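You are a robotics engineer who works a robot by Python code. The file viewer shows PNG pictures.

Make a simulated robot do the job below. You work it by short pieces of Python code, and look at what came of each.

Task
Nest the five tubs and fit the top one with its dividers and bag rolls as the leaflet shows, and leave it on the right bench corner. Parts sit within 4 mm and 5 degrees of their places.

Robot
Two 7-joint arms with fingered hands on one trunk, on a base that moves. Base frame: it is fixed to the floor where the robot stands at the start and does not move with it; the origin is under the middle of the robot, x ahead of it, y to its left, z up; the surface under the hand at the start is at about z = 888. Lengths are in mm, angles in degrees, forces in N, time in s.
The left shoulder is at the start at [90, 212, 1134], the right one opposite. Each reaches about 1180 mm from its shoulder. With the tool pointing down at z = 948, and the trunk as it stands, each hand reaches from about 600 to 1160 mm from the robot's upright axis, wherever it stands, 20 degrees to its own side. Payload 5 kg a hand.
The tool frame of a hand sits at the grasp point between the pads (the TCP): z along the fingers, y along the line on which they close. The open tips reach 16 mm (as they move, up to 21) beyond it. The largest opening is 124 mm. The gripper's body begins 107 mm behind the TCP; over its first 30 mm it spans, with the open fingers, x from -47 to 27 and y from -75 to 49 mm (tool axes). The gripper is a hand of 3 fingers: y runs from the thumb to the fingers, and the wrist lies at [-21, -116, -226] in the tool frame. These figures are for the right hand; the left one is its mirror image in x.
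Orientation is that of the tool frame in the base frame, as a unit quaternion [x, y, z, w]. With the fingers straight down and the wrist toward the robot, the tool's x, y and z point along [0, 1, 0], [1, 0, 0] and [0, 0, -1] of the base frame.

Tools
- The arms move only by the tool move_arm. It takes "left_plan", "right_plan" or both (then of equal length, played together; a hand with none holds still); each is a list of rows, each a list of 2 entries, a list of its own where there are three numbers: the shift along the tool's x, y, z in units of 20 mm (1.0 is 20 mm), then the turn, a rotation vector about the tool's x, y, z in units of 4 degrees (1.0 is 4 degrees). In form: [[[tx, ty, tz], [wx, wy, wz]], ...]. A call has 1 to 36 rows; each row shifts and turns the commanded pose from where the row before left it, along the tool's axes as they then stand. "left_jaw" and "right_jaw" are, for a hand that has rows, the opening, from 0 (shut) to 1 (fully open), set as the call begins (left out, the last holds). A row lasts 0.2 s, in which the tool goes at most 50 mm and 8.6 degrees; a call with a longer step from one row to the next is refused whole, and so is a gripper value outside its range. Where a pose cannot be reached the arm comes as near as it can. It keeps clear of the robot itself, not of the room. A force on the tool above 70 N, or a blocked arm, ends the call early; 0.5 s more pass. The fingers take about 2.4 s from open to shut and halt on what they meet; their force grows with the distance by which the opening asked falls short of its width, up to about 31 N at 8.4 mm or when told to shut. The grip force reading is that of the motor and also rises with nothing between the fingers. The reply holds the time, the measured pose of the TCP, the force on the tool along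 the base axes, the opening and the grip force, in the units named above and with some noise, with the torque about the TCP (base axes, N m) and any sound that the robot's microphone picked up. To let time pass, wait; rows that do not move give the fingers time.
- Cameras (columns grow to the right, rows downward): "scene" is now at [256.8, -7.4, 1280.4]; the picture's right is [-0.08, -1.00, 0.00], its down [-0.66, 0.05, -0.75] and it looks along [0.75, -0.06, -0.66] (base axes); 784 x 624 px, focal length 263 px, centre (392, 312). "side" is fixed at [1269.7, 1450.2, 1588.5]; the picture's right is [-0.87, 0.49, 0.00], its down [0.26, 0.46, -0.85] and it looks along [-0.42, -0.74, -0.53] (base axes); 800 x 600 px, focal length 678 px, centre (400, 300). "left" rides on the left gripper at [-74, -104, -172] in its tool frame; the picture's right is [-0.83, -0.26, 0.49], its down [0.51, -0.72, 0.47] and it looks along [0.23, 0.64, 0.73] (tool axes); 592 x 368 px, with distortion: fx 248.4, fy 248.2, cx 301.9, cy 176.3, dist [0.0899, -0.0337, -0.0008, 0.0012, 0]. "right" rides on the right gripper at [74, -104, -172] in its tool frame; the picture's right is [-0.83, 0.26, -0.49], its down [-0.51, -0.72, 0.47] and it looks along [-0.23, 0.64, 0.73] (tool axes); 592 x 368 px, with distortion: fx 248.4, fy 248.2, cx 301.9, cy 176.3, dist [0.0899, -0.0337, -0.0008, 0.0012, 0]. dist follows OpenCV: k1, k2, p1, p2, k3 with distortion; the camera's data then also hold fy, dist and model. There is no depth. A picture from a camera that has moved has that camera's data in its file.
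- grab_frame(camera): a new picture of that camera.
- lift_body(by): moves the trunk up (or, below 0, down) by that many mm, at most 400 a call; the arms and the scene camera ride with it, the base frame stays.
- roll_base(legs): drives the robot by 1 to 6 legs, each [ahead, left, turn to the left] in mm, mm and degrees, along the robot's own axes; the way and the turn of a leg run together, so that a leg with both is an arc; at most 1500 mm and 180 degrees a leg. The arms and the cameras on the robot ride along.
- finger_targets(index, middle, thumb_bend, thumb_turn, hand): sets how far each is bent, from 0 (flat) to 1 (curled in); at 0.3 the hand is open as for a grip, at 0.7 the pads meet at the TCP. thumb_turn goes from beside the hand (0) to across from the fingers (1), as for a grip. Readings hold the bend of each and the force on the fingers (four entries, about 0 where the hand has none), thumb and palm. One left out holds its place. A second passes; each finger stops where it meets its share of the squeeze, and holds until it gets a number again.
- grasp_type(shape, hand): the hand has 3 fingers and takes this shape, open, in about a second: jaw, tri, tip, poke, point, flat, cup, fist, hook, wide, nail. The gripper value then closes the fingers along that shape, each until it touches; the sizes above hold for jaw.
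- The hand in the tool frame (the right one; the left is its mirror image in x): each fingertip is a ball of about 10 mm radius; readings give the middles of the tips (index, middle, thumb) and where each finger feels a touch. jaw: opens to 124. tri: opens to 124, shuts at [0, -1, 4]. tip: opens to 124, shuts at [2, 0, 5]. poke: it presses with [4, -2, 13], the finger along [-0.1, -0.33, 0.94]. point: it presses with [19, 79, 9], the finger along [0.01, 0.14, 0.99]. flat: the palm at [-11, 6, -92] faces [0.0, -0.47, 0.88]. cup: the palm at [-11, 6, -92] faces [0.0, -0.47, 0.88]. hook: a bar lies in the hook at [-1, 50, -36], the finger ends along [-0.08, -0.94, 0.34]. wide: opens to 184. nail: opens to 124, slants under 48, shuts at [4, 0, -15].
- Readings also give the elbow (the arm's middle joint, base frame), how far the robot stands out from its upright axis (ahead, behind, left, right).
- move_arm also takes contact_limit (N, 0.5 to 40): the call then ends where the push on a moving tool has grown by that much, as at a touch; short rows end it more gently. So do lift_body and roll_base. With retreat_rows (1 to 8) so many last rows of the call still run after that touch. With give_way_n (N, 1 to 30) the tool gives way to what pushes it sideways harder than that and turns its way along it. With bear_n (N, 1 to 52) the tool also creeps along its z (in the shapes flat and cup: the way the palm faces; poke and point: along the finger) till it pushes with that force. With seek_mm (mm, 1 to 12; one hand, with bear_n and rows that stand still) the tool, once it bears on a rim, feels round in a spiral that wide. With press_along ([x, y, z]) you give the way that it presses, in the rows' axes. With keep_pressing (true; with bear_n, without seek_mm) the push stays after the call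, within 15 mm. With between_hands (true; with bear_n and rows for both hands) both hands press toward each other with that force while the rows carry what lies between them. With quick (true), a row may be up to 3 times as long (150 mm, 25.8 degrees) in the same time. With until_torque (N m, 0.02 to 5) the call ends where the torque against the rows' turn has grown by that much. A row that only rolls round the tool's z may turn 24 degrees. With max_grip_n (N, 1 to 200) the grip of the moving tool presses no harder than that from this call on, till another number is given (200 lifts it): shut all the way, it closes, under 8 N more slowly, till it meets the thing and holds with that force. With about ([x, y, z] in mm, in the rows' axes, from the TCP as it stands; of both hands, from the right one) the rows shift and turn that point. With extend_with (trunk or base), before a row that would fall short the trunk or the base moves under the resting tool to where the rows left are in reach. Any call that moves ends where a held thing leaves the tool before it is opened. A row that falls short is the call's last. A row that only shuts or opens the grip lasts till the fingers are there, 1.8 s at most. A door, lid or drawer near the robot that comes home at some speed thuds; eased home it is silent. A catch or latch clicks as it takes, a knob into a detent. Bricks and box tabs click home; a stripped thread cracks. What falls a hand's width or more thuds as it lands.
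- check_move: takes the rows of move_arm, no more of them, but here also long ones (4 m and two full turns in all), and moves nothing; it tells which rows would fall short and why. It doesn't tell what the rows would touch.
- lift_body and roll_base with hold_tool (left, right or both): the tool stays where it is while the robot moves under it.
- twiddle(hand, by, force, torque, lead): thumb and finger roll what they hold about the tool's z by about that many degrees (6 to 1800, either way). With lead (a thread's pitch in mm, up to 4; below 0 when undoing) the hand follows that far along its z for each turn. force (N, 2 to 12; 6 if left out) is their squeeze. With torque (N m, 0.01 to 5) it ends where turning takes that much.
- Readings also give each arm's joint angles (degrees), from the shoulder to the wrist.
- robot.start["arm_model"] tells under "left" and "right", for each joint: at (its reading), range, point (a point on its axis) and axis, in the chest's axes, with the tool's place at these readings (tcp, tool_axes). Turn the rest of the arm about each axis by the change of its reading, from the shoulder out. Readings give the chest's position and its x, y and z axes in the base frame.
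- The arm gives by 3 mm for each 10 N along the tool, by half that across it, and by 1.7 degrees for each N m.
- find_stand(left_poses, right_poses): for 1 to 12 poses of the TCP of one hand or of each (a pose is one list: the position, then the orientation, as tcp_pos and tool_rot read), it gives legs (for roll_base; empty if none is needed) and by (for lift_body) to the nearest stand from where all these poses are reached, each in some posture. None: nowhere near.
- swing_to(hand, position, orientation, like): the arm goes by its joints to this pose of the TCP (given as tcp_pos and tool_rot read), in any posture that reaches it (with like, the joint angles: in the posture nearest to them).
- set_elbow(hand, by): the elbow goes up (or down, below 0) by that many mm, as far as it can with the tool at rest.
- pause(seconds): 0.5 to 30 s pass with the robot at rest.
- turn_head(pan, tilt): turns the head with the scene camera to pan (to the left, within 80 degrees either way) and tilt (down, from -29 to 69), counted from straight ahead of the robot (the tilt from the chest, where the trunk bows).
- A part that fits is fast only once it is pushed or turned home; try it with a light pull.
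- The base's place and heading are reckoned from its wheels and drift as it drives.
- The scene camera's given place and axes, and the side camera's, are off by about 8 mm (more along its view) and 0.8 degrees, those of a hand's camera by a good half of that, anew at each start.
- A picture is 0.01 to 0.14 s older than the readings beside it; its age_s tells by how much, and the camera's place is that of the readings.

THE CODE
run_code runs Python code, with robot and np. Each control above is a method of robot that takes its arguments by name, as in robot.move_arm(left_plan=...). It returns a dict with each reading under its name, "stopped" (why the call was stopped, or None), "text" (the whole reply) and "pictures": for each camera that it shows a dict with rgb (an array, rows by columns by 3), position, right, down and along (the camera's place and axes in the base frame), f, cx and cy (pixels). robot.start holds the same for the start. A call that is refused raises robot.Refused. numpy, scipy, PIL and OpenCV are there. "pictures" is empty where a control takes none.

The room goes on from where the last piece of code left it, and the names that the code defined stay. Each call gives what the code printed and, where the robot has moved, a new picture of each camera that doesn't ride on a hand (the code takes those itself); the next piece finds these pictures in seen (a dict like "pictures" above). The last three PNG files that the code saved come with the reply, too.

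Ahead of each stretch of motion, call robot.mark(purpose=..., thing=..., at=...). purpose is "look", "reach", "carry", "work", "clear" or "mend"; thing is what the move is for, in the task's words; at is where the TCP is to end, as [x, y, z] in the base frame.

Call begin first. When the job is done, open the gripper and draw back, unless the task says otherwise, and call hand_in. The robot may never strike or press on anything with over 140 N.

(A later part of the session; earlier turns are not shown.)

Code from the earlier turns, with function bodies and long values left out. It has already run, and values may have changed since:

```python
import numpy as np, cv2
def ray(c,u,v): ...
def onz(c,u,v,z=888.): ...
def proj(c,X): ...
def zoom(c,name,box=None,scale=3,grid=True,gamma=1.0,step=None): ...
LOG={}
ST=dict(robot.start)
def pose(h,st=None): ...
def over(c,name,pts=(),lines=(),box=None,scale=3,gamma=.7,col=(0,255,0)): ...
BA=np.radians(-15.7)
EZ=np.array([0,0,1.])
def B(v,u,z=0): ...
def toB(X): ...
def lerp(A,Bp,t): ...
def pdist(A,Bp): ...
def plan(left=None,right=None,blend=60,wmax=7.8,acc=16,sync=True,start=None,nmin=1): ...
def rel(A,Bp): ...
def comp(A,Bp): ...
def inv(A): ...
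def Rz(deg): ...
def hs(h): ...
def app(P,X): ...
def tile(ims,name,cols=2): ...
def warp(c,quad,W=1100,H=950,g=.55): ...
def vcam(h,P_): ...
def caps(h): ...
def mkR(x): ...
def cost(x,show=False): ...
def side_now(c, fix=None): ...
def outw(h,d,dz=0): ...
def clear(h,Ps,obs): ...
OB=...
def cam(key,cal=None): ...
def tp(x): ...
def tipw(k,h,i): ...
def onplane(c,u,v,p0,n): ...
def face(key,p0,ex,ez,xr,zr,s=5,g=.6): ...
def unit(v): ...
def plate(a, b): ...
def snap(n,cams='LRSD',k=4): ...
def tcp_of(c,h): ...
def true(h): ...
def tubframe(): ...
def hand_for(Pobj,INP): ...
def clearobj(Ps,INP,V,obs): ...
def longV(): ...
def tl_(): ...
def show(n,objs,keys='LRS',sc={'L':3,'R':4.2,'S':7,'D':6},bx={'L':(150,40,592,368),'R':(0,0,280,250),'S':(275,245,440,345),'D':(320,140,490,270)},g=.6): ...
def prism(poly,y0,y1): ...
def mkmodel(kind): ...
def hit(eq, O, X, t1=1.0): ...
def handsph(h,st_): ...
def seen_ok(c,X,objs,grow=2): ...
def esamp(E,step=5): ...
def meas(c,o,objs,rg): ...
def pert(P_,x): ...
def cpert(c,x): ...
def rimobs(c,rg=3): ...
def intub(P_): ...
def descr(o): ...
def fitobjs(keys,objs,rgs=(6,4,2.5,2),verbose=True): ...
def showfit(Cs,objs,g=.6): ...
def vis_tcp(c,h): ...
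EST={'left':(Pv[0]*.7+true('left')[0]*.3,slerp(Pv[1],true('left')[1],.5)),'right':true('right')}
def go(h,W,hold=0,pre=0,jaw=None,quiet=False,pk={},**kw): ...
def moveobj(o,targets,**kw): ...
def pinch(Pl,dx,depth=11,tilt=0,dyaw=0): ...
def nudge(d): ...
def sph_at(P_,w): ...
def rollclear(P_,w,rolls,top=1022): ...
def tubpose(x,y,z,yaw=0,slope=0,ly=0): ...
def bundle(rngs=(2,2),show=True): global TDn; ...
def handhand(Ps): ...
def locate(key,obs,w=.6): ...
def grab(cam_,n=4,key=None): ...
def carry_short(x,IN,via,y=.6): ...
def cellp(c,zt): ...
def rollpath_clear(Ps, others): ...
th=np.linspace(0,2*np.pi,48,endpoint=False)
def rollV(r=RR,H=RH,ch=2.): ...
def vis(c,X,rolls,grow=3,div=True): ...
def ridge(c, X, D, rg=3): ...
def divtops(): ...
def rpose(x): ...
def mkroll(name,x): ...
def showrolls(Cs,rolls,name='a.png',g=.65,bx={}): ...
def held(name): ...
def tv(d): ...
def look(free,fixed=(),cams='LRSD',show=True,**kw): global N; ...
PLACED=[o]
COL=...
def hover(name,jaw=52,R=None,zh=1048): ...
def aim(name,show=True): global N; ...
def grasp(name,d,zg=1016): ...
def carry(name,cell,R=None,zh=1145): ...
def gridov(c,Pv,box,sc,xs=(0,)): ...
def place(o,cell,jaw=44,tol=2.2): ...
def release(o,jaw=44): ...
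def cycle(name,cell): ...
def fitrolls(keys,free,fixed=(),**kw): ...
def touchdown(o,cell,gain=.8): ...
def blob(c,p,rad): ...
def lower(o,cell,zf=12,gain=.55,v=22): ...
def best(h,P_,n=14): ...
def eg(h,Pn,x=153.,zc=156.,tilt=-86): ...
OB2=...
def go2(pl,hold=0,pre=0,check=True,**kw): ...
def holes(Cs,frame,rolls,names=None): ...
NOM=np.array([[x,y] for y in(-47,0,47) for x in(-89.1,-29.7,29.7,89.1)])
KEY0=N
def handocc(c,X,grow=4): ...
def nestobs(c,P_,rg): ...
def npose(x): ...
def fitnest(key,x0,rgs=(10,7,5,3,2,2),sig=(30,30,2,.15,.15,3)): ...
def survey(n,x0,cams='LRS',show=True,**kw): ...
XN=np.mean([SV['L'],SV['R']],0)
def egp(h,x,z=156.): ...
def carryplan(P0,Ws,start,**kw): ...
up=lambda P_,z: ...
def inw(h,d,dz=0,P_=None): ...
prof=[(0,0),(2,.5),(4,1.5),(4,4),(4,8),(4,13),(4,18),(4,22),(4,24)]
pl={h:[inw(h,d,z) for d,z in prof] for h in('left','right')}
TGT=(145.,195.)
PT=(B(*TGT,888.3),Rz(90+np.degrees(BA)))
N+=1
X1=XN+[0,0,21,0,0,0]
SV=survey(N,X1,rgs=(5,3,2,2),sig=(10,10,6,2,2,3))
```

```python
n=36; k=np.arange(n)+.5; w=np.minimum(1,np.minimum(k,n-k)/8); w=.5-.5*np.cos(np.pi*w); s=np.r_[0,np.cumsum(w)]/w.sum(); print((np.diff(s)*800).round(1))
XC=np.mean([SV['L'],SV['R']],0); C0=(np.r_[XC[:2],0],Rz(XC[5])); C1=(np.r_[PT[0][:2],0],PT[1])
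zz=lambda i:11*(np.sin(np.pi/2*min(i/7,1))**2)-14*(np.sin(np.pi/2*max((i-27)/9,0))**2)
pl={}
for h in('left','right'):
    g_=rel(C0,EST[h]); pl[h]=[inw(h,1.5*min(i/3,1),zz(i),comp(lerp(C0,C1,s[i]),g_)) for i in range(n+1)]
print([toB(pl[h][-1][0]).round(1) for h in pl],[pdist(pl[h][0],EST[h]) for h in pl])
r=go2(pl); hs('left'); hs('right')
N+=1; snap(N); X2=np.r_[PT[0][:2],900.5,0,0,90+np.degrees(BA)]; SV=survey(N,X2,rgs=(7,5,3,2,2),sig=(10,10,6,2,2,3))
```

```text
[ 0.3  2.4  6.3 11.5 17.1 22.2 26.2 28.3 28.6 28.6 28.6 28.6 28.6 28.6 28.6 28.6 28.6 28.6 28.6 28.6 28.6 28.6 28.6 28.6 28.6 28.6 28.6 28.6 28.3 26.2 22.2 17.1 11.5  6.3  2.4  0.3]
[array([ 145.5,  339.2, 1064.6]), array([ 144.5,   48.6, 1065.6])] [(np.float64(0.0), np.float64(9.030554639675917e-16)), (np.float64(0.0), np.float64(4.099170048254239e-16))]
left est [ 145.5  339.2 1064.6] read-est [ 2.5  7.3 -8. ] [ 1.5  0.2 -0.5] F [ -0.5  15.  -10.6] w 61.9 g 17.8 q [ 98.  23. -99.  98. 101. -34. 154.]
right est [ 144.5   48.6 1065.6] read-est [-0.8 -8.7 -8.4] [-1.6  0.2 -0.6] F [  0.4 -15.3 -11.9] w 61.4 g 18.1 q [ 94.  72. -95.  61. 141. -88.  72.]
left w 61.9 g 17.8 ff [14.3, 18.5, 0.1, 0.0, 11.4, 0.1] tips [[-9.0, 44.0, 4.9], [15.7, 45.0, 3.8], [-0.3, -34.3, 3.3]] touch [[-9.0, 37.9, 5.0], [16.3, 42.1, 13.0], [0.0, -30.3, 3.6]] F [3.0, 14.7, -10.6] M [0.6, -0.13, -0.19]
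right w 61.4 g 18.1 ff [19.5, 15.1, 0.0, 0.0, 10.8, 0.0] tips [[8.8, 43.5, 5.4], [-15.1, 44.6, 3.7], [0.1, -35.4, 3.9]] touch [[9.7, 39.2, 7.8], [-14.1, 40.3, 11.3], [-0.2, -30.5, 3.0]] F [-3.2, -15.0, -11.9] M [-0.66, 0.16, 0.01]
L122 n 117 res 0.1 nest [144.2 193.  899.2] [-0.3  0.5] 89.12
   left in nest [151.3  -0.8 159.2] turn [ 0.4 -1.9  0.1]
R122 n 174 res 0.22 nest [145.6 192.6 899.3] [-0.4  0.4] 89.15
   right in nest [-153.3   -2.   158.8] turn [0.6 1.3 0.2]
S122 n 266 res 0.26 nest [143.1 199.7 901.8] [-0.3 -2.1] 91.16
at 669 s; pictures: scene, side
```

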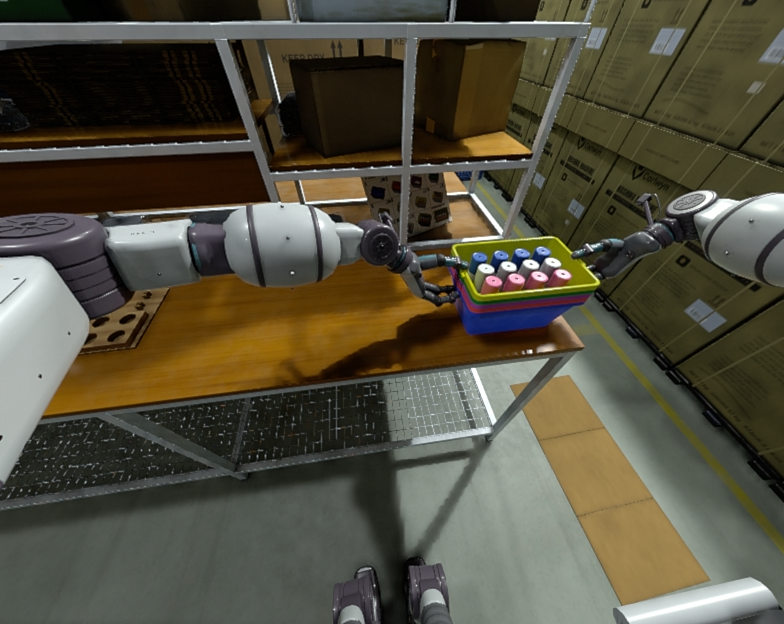

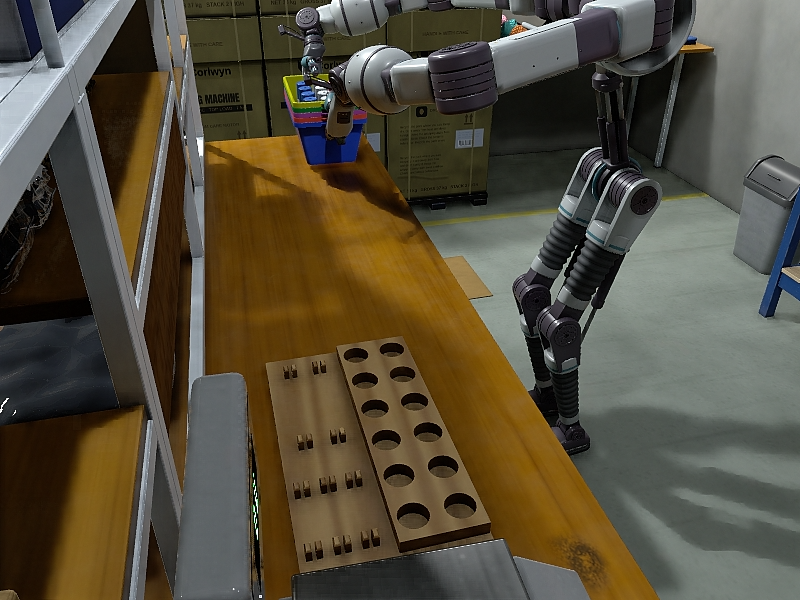

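```python
zs=np.cumsum([0,2,3,2.5,2,1.5,1.5,2,2,2,2,1.5])
r=go2({h:[inw(h,0,-z) for z in zs] for h in('left','right')},check=False,contact_limit=8)
dn=1064.6-EST['left'][0][2]; print('down',dn)
rest=max(20.6-dn,0)
prof=[(0,0),(-1,-rest*.5),(-3,-rest),(-5.5,-rest),(-7.5,-rest)]
r=go2({h:[inw(h,d,z) for d,z in prof] for h in('left','right')},check=False,hold=2); hs('left'); hs('right')
print([ (Rz(-np.degrees(BA))@ST[h+'_mean force']).round(1) for h in EST])
N+=1; snap(N); X2=np.r_[B(145,193,888.3),0,0,89.15+np.degrees(BA)]; SV=survey(N,X2,rgs=(5,3,2,2),sig=(10,10,3,.5,.5,3))
tile([zoom(LOG['L%d'%N],None,(220,100,440,340),3.2,gamma=.55),zoom(LOG['R%d'%N],None,(170,100,390,340),3.2,gamma=.55)],'b.png')
```

```text
STOPPED stopped in row 9 (left hand): the force on the tool changed by as much as was asked; the commanded pose now lies on the row's line, as far along as the tool got
left est [ 145.5  339.2 1044.4] read-est [ 1.8  7.1 -0. ] [ 1.3  0.1 -0.3] F [0.9 3.3 1.2] w 59.0 g 18.3 q [ 96.  23. -99.  97. 100. -33. 154.]
right est [ 144.5   48.6 1044.3] read-est [ -1.  -10.1   0. ] [-1.6  0.3 -0.4] F [ 1.  -1.4 -3.6] w 59.2 g 18.2 q [ 92.  71. -95.  60. 141. -88.  70.]
down 20.192307692307622
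left est [ 145.5  346.7 1044. ] read-est [1.8 7.9 2.3] [ 1.1 -0.  -0.4] F [0.5 1.8 4.3] w 51.8 g 17.8 q [ 96.  24. -99.  98. 100. -33. 153.]
right est [ 144.4   41.1 1043.9] read-est [-1.7 -5.6  0.4] [-1.5  0.2 -0.1] F [ 1.4  4.5 -5.4] w 59.0 g 17.7 q [ 92.  71. -94.  59. 141. -89.  70.]
left w 51.8 g 17.8 ff [6.2, 5.2, 0.0, 0.1, 16.4, 0.1] tips [[-9.2, 34.8, 4.5], [15.8, 38.6, 5.6], [-0.3, -36.3, 3.8]] touch [[-8.8, 28.0, 8.2], [22.2, 35.3, 14.9], [0.4, -30.7, 5.7]] F [0.9, 1.6, 4.3] M [0.02, -0.02, -0.07]
right w 59.0 g 17.7 ff [12.1, 5.0, 0.0, 0.1, 13.1, 0.1] tips [[9.6, 40.9, 5.2], [-15.1, 40.9, 4.7], [-0.1, -37.4, 3.2]] touch [[8.4, 34.3, 6.1], [-15.0, 34.4, 6.5], [0.8, -32.4, 3.7]] F [2.4, 4.1, -5.4] M [-0.14, 0.04, 0.04]
[array([-0.2,  1.4,  4.5]), array([ 0.1,  4.4, -4.8])]
L123 n 106 res 0.11 nest [144.5 191.7 888.6] [-0.1  0.1] 89.16
   left in nest [162.6  -0.6 157.8] turn [ 0.1 -1.1  0.4]
R123 n 170 res 0.24 nest [144.9 192.4 889.1] [-0.4 -0. ] 89.02
   right in nest [-155.    -1.7  156.5] turn [0.5 1.6 0.7]
S123 n 266 res 0.16 nest [143.7 193.6 889.1] [ 0.  -0.2] 89.17
at 676 s; pictures: scene, side, b.png
```

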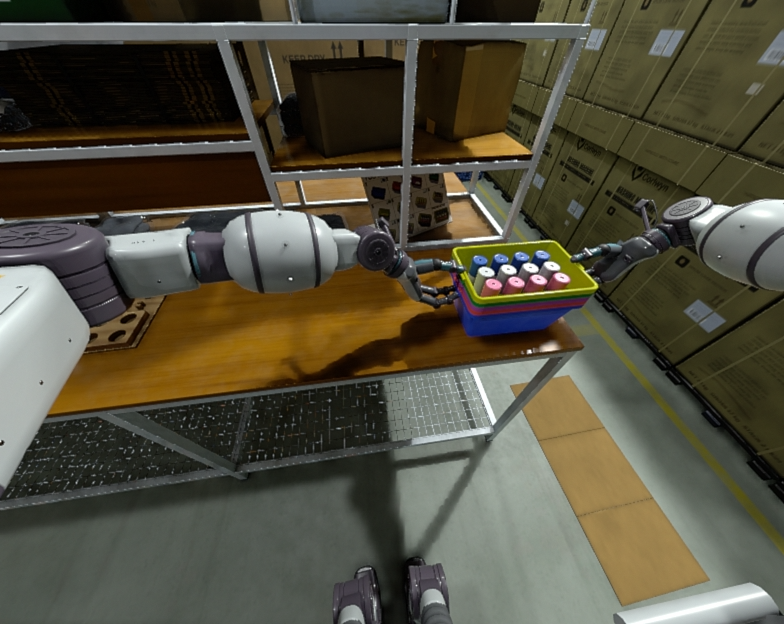

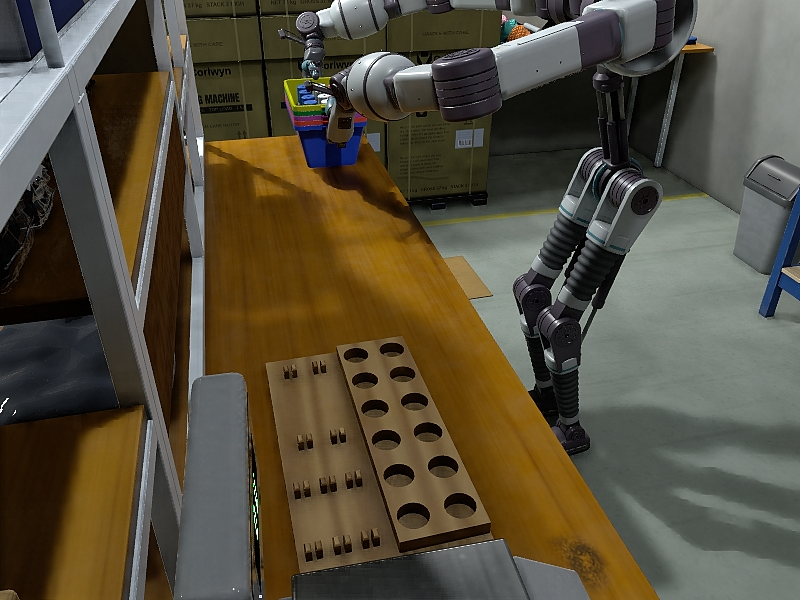

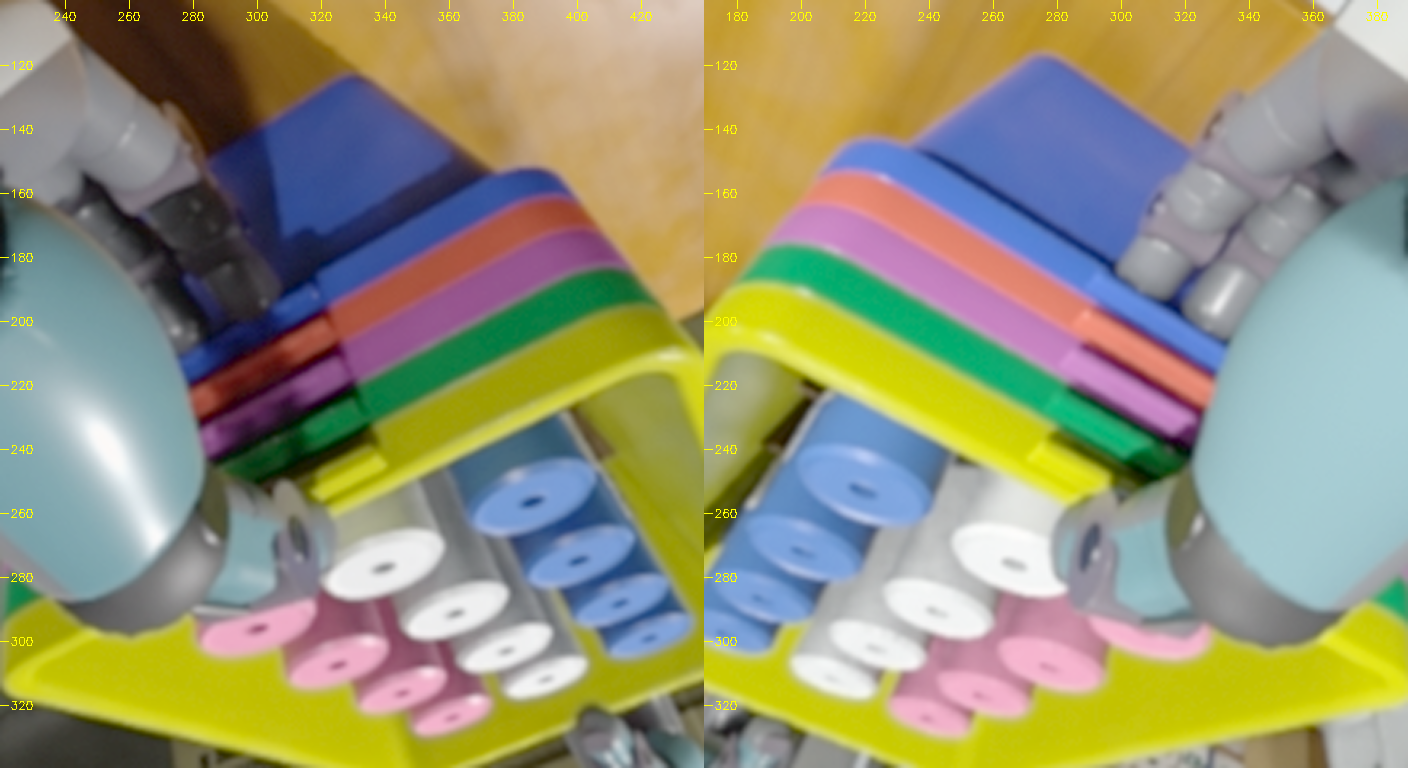

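```python
robot.mark(purpose='clear',thing='nested tubs',at=inw('left',-62)[0].round(0).tolist())
prof=[0,0,0,0,-3,-10,-22,-38,-52,-60,-62]
r=go2({h:[inw(h,d) for d in prof] for h in('left','right')},left_jaw=.85,right_jaw=.85); hs('left'); hs('right')
N+=1; snap(N,k=6); SV=survey(N,X2,rgs=(5,3,2,2),sig=(10,10,2,.2,.2,3),show=False)
tile([zoom(LOG['L%d'%N],None,(240,120,490,360),3.2,gamma=.7),zoom(LOG['R%d'%N],None,(110,120,360,360),3.2,gamma=.7),zoom(LOG['S%d'%N],None,(435,225,615,360),4.4,gamma=.7),zoom(LOG['D%d'%N],None,(260,55,400,180),5,gamma=.7)],'b.png')
```

```text
left est [ 145.7  408.7 1044. ] read-est [-0.   8.8  1.9] [ 1.1 -0.  -0.2] F [-0.4  0.7 -0.4] w 105.6 g 0.1 q [ 95.  31. -98. 102. 103. -35. 148.]
right est [ 144.2  -20.9 1043.9] read-est [-2.2 -9.1  4.2] [-1.6  0.2 -0.1] F [-0.1 -0.  -0.3] w 105.5 g 0.1 q [ 91.  67. -93.  43. 140. -97.  63.]
left w 105.6 g 0.1 ff [0.0, 0.1, 0.0, 0.0, 0.0, 0.1] tips [[-9.6, 62.3, 5.4], [15.3, 63.4, 4.2], [-0.3, -64.3, 4.3]] touch None F [-0.2, 0.8, -0.4] M [-0.03, 0.01, 0.0]
right w 105.5 g 0.1 ff [0.0, 0.1, 0.0, 0.1, 0.0, 0.0] tips [[8.8, 62.8, 4.7], [-16.2, 62.3, 4.7], [-0.1, -64.3, 3.3]] touch None F [-0.1, 0.0, -0.3] M [-0.03, 0.0, 0.03]
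L124 n 118 res 0.15 nest [141.  192.  889.6] [0.1 0.1] 89.04
   left in nest [223.8   1.7 157.9] turn [ 0.  -1.2  0.5]
R124 n 145 res 0.19 nest [144.2 191.7 888.8] [-0.2  0. ] 88.97
   right in nest [-220.2   -1.9  159.9] turn [0.3 1.6 0.7]
S124 n 283 res 0.21 nest [144.3 193.9 889.1] [-0.1 -0.2] 89.27
at 681 s; pictures: scene, side, b.png
```

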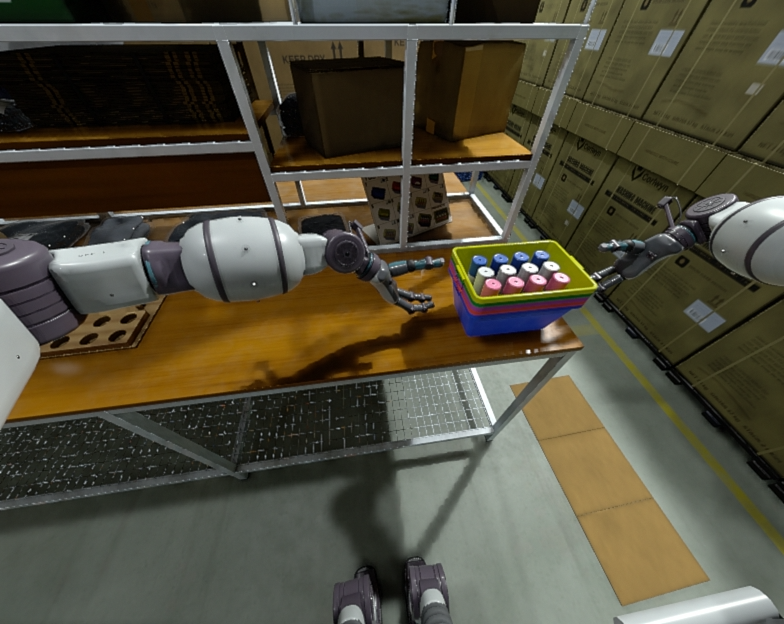

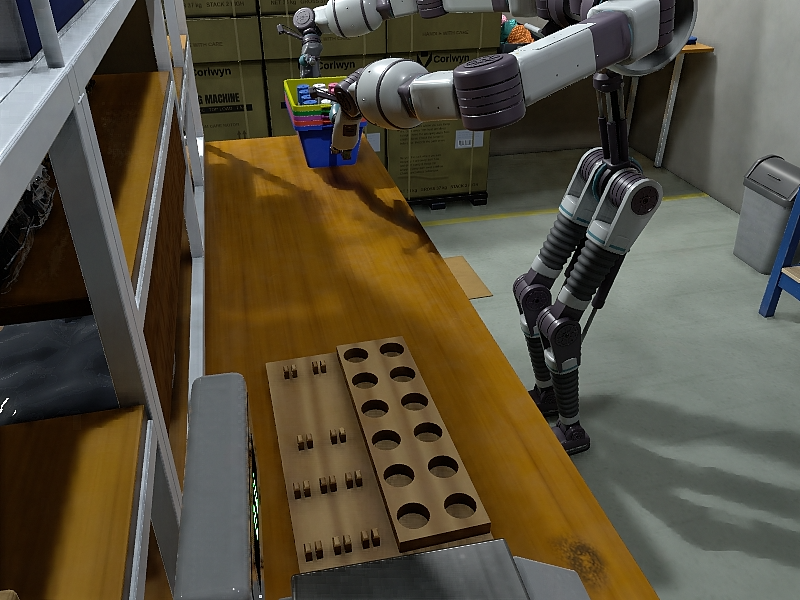

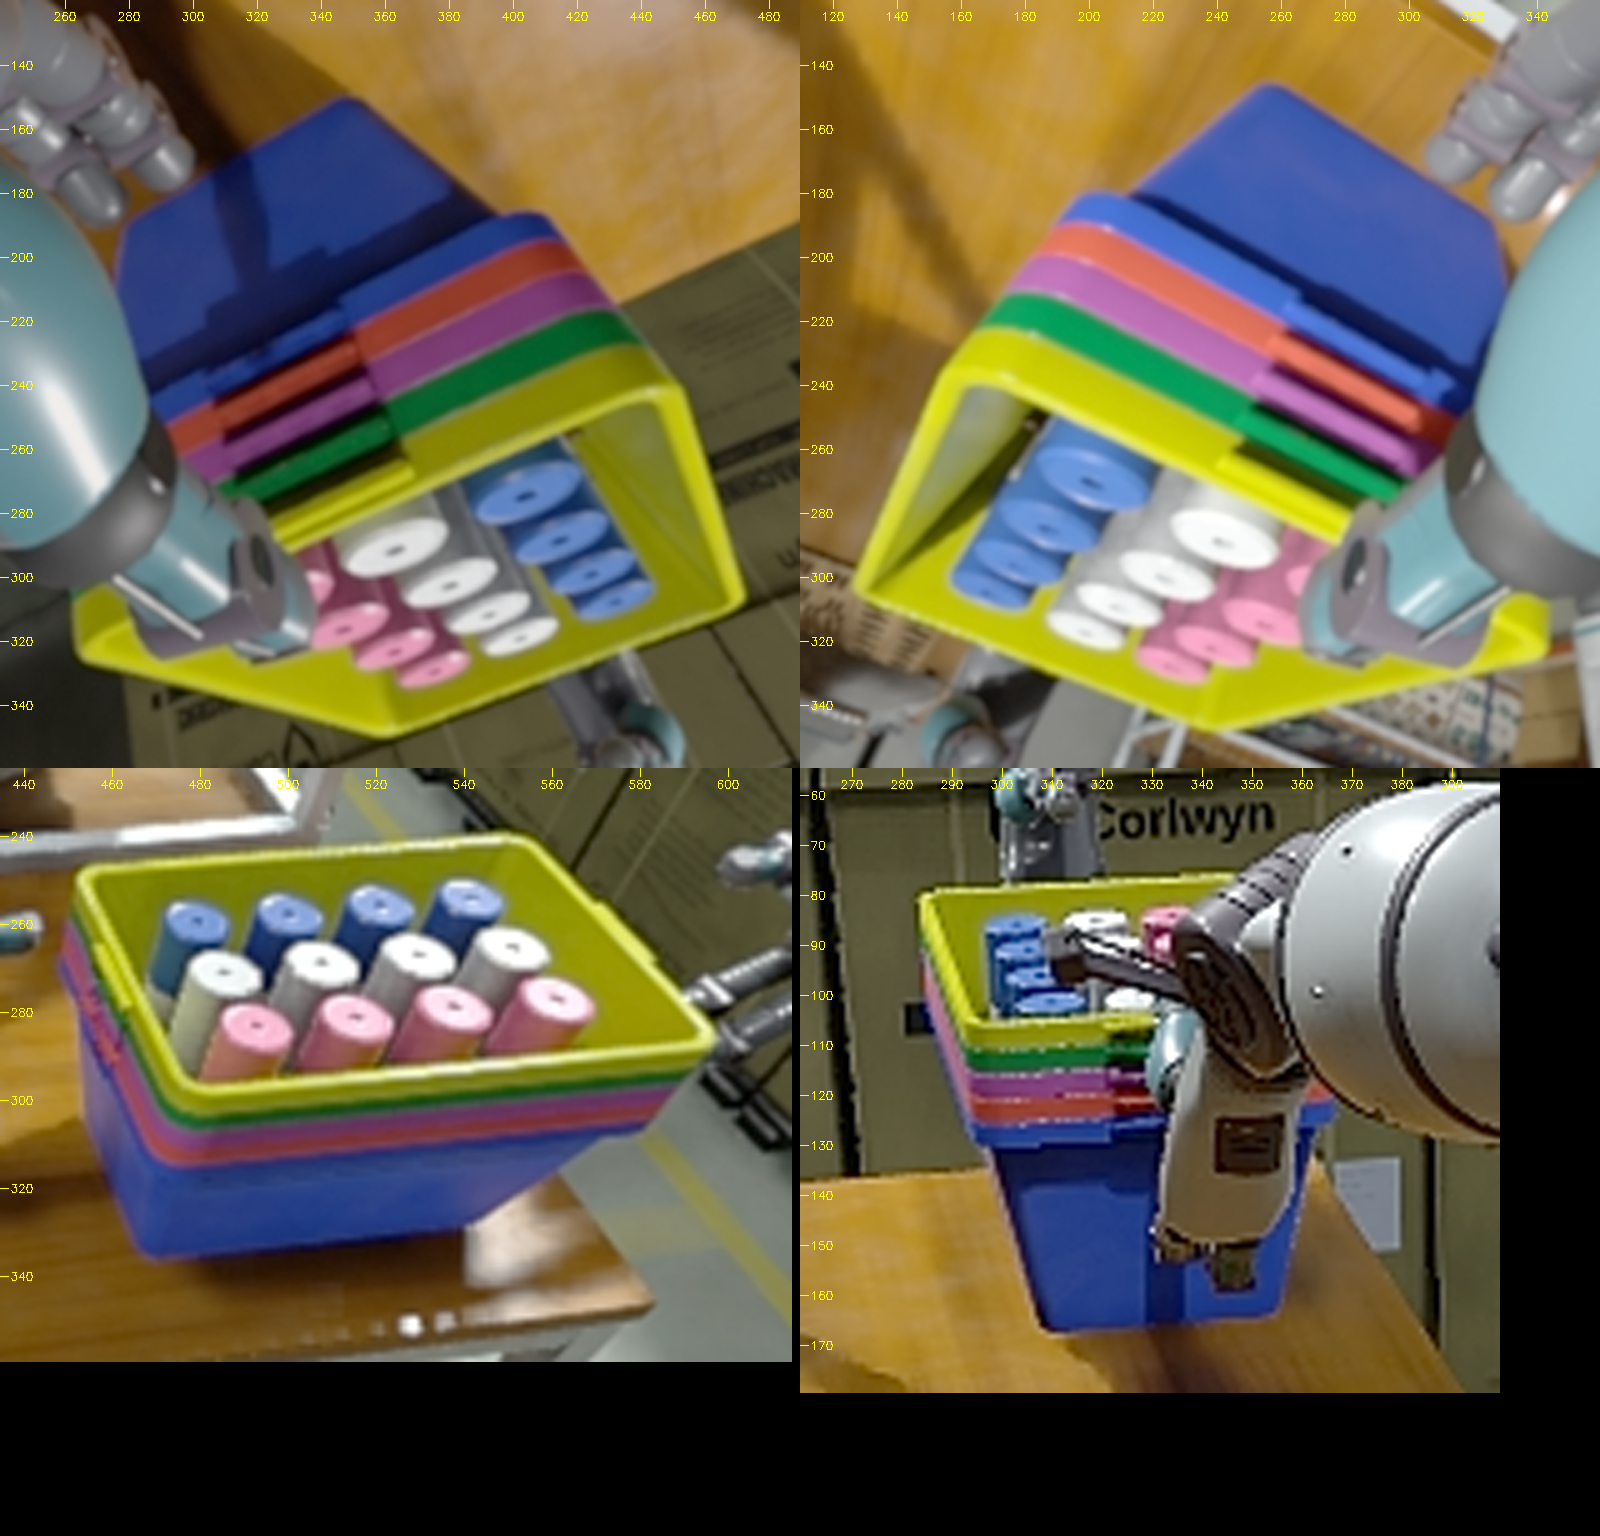

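```python
def rollsurvey(ns,x0):
    rays=[[] for _ in PLACED]
    for n in ns:
        for a in 'LRS':
            import io,contextlib
            with contextlib.redirect_stdout(io.StringIO()): x,c,_=fitnest(a+str(n),x0,rgs=(4,3,2,2),sig=(10,10,2,.3,.3,3))
            P_=npose(x); Pi=inv(P_); O=app(Pi,np.array(c['position'])[None])[0]
            for i,q in enumerate(PLACED):
                T=app(P_,np.array([[*q['x'][:2],182.3]]))
                if not handocc(c,T,4)[0]: continue
                d=np.linalg.norm(T[0]-c['position']); b=blob(c,proj(c,T)[0],4*c['f']/d)
                if b is not None: rays[i].append((O,Pi[1]@ray(c,*b),d/c['f'],a))
    out=[]
    for R_ in rays:
        A=np.diag([0,0,1/.7**2]); b=np.array([0,0,182.3/.7**2])
        for O,d,s,a in R_: M=(np.eye(3)-np.outer(d,d))/(s*.5)**2; A=A+M; b=b+M@O
        out.append(np.linalg.solve(A,b) if len(R_) else np.full(3,np.nan))
    return np.array(out),[''.join(r_[3] for r_ in R_) for R_ in rays]
Rb,nb=rollsurvey([117,118],XN); Ra,na=rollsurvey([123,124],X2)
for q,b,a,n0,n1,m in zip(PLACED,Rb,Ra,nb,na,NOM): print(q['name'],COL[q['name']],'before',(b-[*m,182.3]).round(1),'after',(a-[*m,182.3]).round(1),'moved',(a-b).round(1),n0,n1)
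c=LOG['S%d'%N]; zoom(c,'a.png',(355,160,465,250),10,gamma=.6)
zoom(LOG['S%d'%N],'b.png',(440,230,610,345),8,gamma=.7)
```

```text
F1 blue before [ 0.5 -2.4 -0.6] after [ 0.5 -2.2 -0.4] moved [0.  0.1 0.2] LRSLRS LRR
B2 blue before [ 0.2 -2.9 -0.7] after [-1.  -2.7 -0. ] moved [-1.2  0.2  0.6] RSRS RR
F4 blue before [-0.  -0.1 -0.3] after [ 0.3 -0.5 -0.3] moved [ 0.3 -0.5 -0. ] LSLS LR
B5 blue before [-1.7 -1.3 -0.4] after [-1.1 -1.  -0.1] moved [0.6 0.3 0.3] LRSLRS LRL
B1 white before [-0.2  0.1 -0.3] after [-0.9 -0.9  0. ] moved [-0.7 -1.   0.3] RSRS RR
F3 white before [-0.7 -1.3 -0.4] after [-7.2 -2.5  1.7] moved [-6.5 -1.2  2.1] RSRS RL
F5 white before [-0.6 -1.1 -0.4] after [ 1.4 -1.3  0. ] moved [ 2.  -0.2  0.4] LSLS L
B6 white before [-0.4  0.5 -0.3] after [ 0.1  0.6 -0.1] moved [0.5 0.1 0.1] LSLS LLS
F2 pink before [-2.3 -1.3  1.9] after [-7.3 -3.5  0. ] moved [-5.1 -2.2 -1.9] LSS R
B3 pink before [ 0.3 -1.1  0.1] after [ 1.6 -1.7 -0.1] moved [ 1.3 -0.6 -0.2] RSRS RS
B4 pink before [ 0.2 -0.4 -0.3] after [ 2.  -0.8  0. ] moved [ 1.8 -0.4  0.3] LSS L
F6 pink before [-1.9 -0.3  0. ] after [-0.9 -0.6 -0.2] moved [ 1.  -0.3 -0.2] SS LRSS
at 681 s; pictures: a.png, b.png
```

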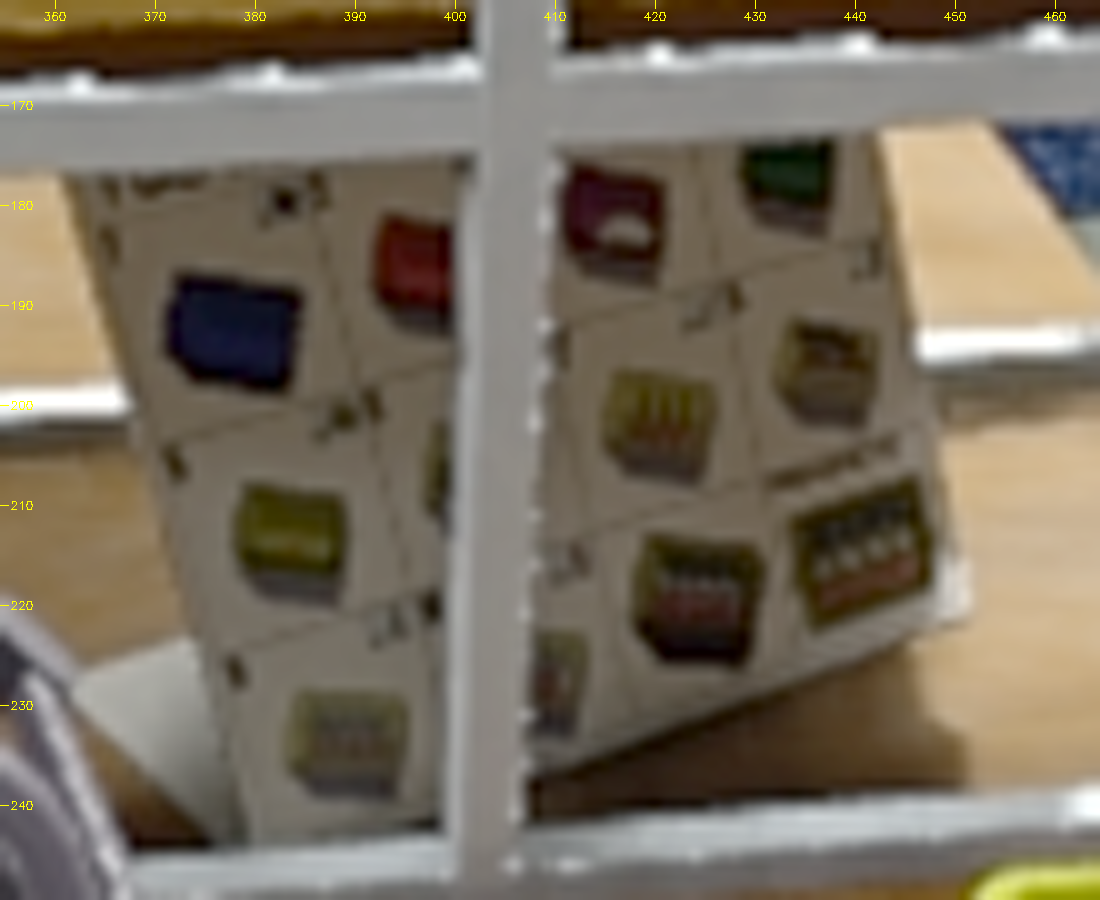

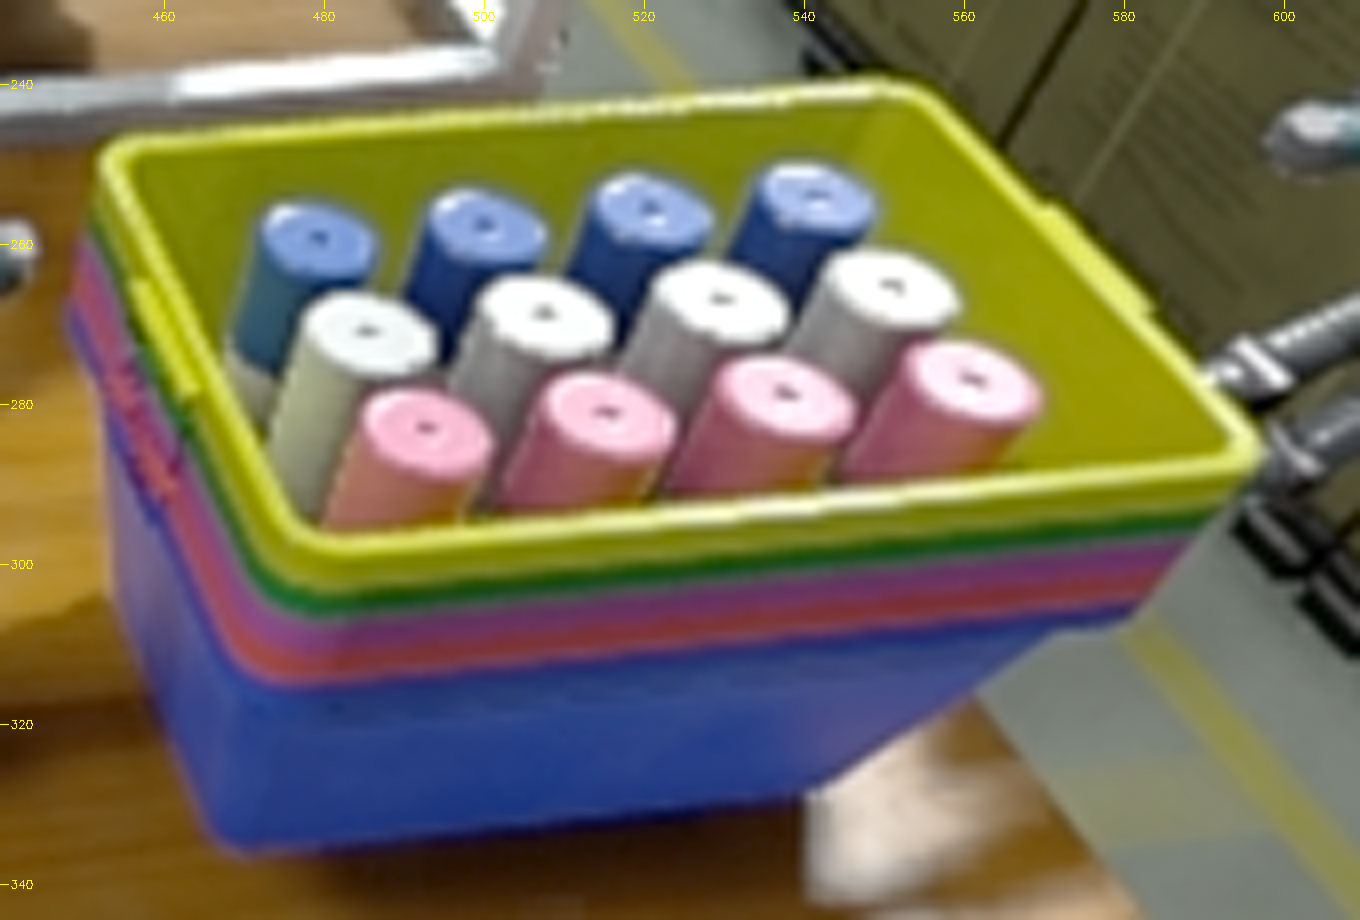

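```python
from scipy.ndimage import map_coordinates
def spot(c,p,rg=1.5):
    g=c['rgb'].astype(np.float32).sum(2); D=cv2.GaussianBlur(g,(0,0),1.4)-cv2.GaussianBlur(g,(0,0),.8)
    o=np.arange(-rg,rg+.01,.05); X,Y=np.meshgrid(p[0]+o,p[1]+o); V=map_coordinates(D,[Y,X],order=3); i,j=np.unravel_index(V.argmax(),V.shape); return np.array([X[i,j],Y[i,j]])
grab('scene',12,'S125'); res={}
for key,x0 in(('S%d'%KEY0,XN),('S118',XN),('S124',X2),('S125',X2)):
    x,c,_=fitnest(key,x0,rgs=(4,3,2,2),sig=(10,10,2,.2,.2,3)); P_=npose(x); out=[]
    for m in NOM:
        T=app(P_,np.array([[*m,182.3]])); b=spot(c,proj(c,T)[0],2.5); out.append(app(inv(P_),onz(c,*b,T[0,2])[None])[0][:2]-m)
    res[key]=np.array(out); print(res[key].round(1).tolist())
c=cam('S125'); over(c,'a.png',list(app(P_,np.c_[NOM,np.full(12,182.3)])),box=(450,235,600,305),scale=10,col=(255,0,0))
for k in('L123','R123'):
    x,c,_=fitnest(k,X2,rgs=(4,3,2,2),sig=(10,10,2,.3,.3,3)); P2=npose(x)
    L=[app(P2,np.c_[m[0]+18*np.cos(np.r_[th,0]),m[1]+18*np.sin(np.r_[th,0]),np.full(49,182.3)]) for m in NOM]
    res[k]=over(c,None,[],L,(290,225,460,345) if k[0]=='L' else (150,225,320,345),5.5)
tile([res['L123'],res['R123']],'b.png')
```

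```text
S115 n 263 res 0.18 nest [116.3 992.6 889.2] [ 0. -0.] 88.95
[[0.5, -1.6], [0.2, -1.7], [-0.0, -0.7], [-1.2, -1.5], [0.2, -0.0], [-0.5, -0.8], [-0.0, -1.3], [-0.9, -0.0], [0.2, -1.0], [1.2, -2.0], [0.4, -1.3], [-1.9, -1.1]]
S118 n 305 res 0.17 nest [114.8 990.1 890.1] [0. 0.] 88.85
[[-0.2, -1.7], [-0.2, -1.5], [-0.7, -0.4], [-2.2, -1.3], [-0.2, -0.3], [-1.3, -0.4], [-1.3, -1.5], [-0.9, 0.5], [-0.0, -1.2], [0.9, -2.0], [-0.4, -1.0], [-2.0, -0.6]]
S124 n 281 res 0.21 nest [144.3 193.9 889.1] [-0.1 -0.2] 89.27
[[0.9, -2.6], [0.2, -2.5], [0.1, -0.7], [-2.1, -0.6], [0.1, -0.0], [-0.2, -0.2], [-0.4, -0.6], [-0.1, 0.8], [0.4, -0.2], [1.9, -1.6], [0.3, -0.4], [-1.4, -0.7]]
S125 n 282 res 0.2 nest [144.1 193.8 889.2] [-0.1 -0.2] 89.24
[[1.2, -2.7], [0.4, -2.5], [0.3, -0.7], [-2.1, -0.6], [0.3, -0.0], [-0.1, -0.2], [-0.4, -0.6], [-0.1, 0.8], [0.5, -0.3], [2.0, -1.4], [0.3, -0.4], [-1.4, -0.7]]
L123 n 109 res 0.1 nest [144.5 191.6 888.5] [-0.   0.1] 89.14
R123 n 172 res 0.24 nest [144.9 192.4 889.1] [-0.4 -0. ] 89.01
at 681 s; pictures: a.png, b.png
```

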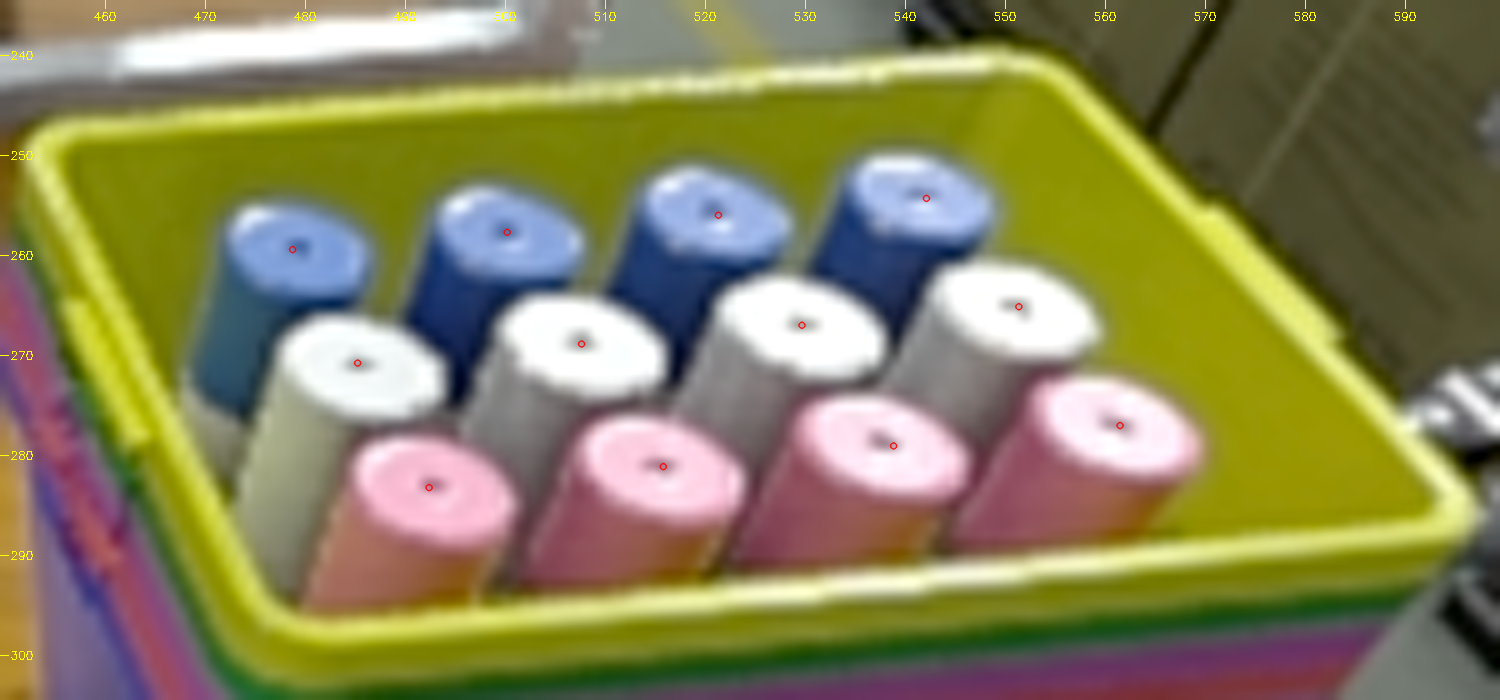

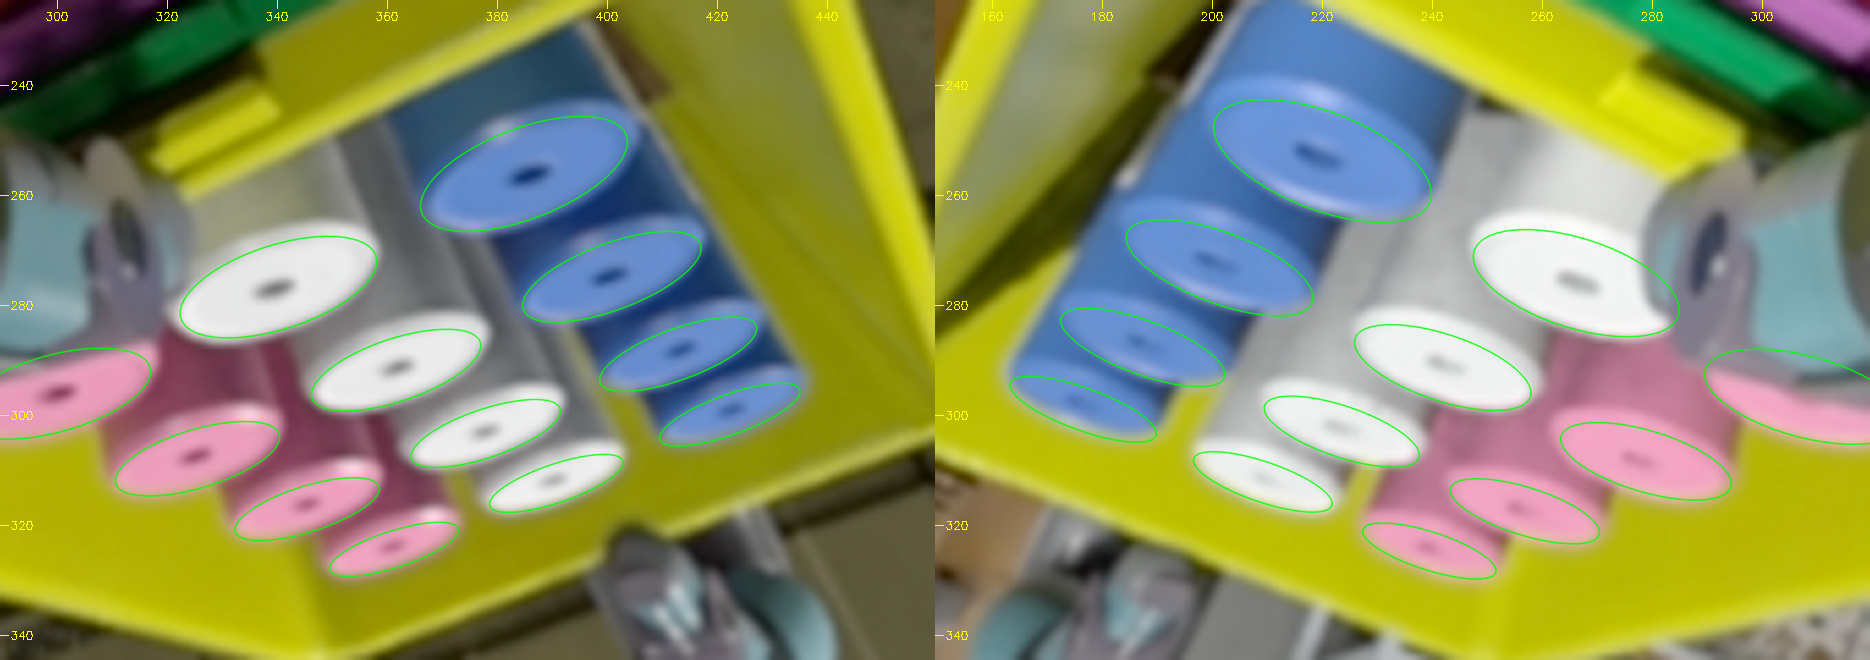

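```python
for h in('left','right'): EST[h]=pose(h)
WL=[(B(20,560,1130),EST['left'][1],36)]; WR=[(B(-60,-50,1130),EST['right'][1],36)]
pl=plan(left=WL,right=WR,start=EST); OB3=dict(nest=((40,32,889),(250,354,1078)),bench=OB2['bench'],rack=OB['rack'])
print({h:clear(h,pl[h],OB3) for h in pl})
robot.mark(purpose='clear',thing='nested tubs',at=WL[0][0].round(0).tolist())
go2(pl,left_jaw=1,right_jaw=1)
N+=1; snap(N,'SD',k=8); x,c,_=fitnest('S%d'%N,X2,rgs=(4,3,2,2),sig=(10,10,2,.2,.2,3)); P_=npose(x)
print([ (app(inv(P_),onz(c,*spot(c,proj(c,app(P_,np.array([[*m,182.3]])))[0],2.5),P_[0][2]+182.3)[None])[0][:2]-m).round(1).tolist() for m in NOM])
tile([zoom(LOG['S%d'%N],None,(435,225,615,360),4.4,gamma=.7),zoom(LOG['D%d'%N],None,(260,55,400,180),5,gamma=.7)],'b.png')
```

```text
{'left': {'nest': 40, 'bench': 95, 'rack': 267}, 'right': {'nest': 39, 'bench': 119, 'rack': 329}}
left est [  20.  560. 1130.] read-est [-1.9  0.8  1.2] [0. 0. 0.] F [-0.6 -0.4 -0.7] w 117.4 g 0.1 q [102.  55. -99. 128. 102. -37. 154.]
right est [ -60.  -50. 1130.] read-est [-0.3  1.8 -1.1] [ 0.2 -0.2 -0.3] F [-0.3  0.3 -0.2] w 118.4 g 0.1 q [ 91.  96. -89.  77. 138. -96.  69.]
S125 n 278 res 0.2 nest [144.1 194.  889.2] [-0.1 -0.2] 89.29
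[[1.1, -2.4], [0.7, -2.2], [-0.1, -0.2], [-2.6, -1.5], [0.7, 0.6], [-0.0, 0.2], [-0.6, -0.7], [-0.6, 0.4], [1.4, -0.1], [2.3, -1.2], [0.6, -0.5], [-1.6, -0.9]]
at 684 s; pictures: scene, side, b.png
```

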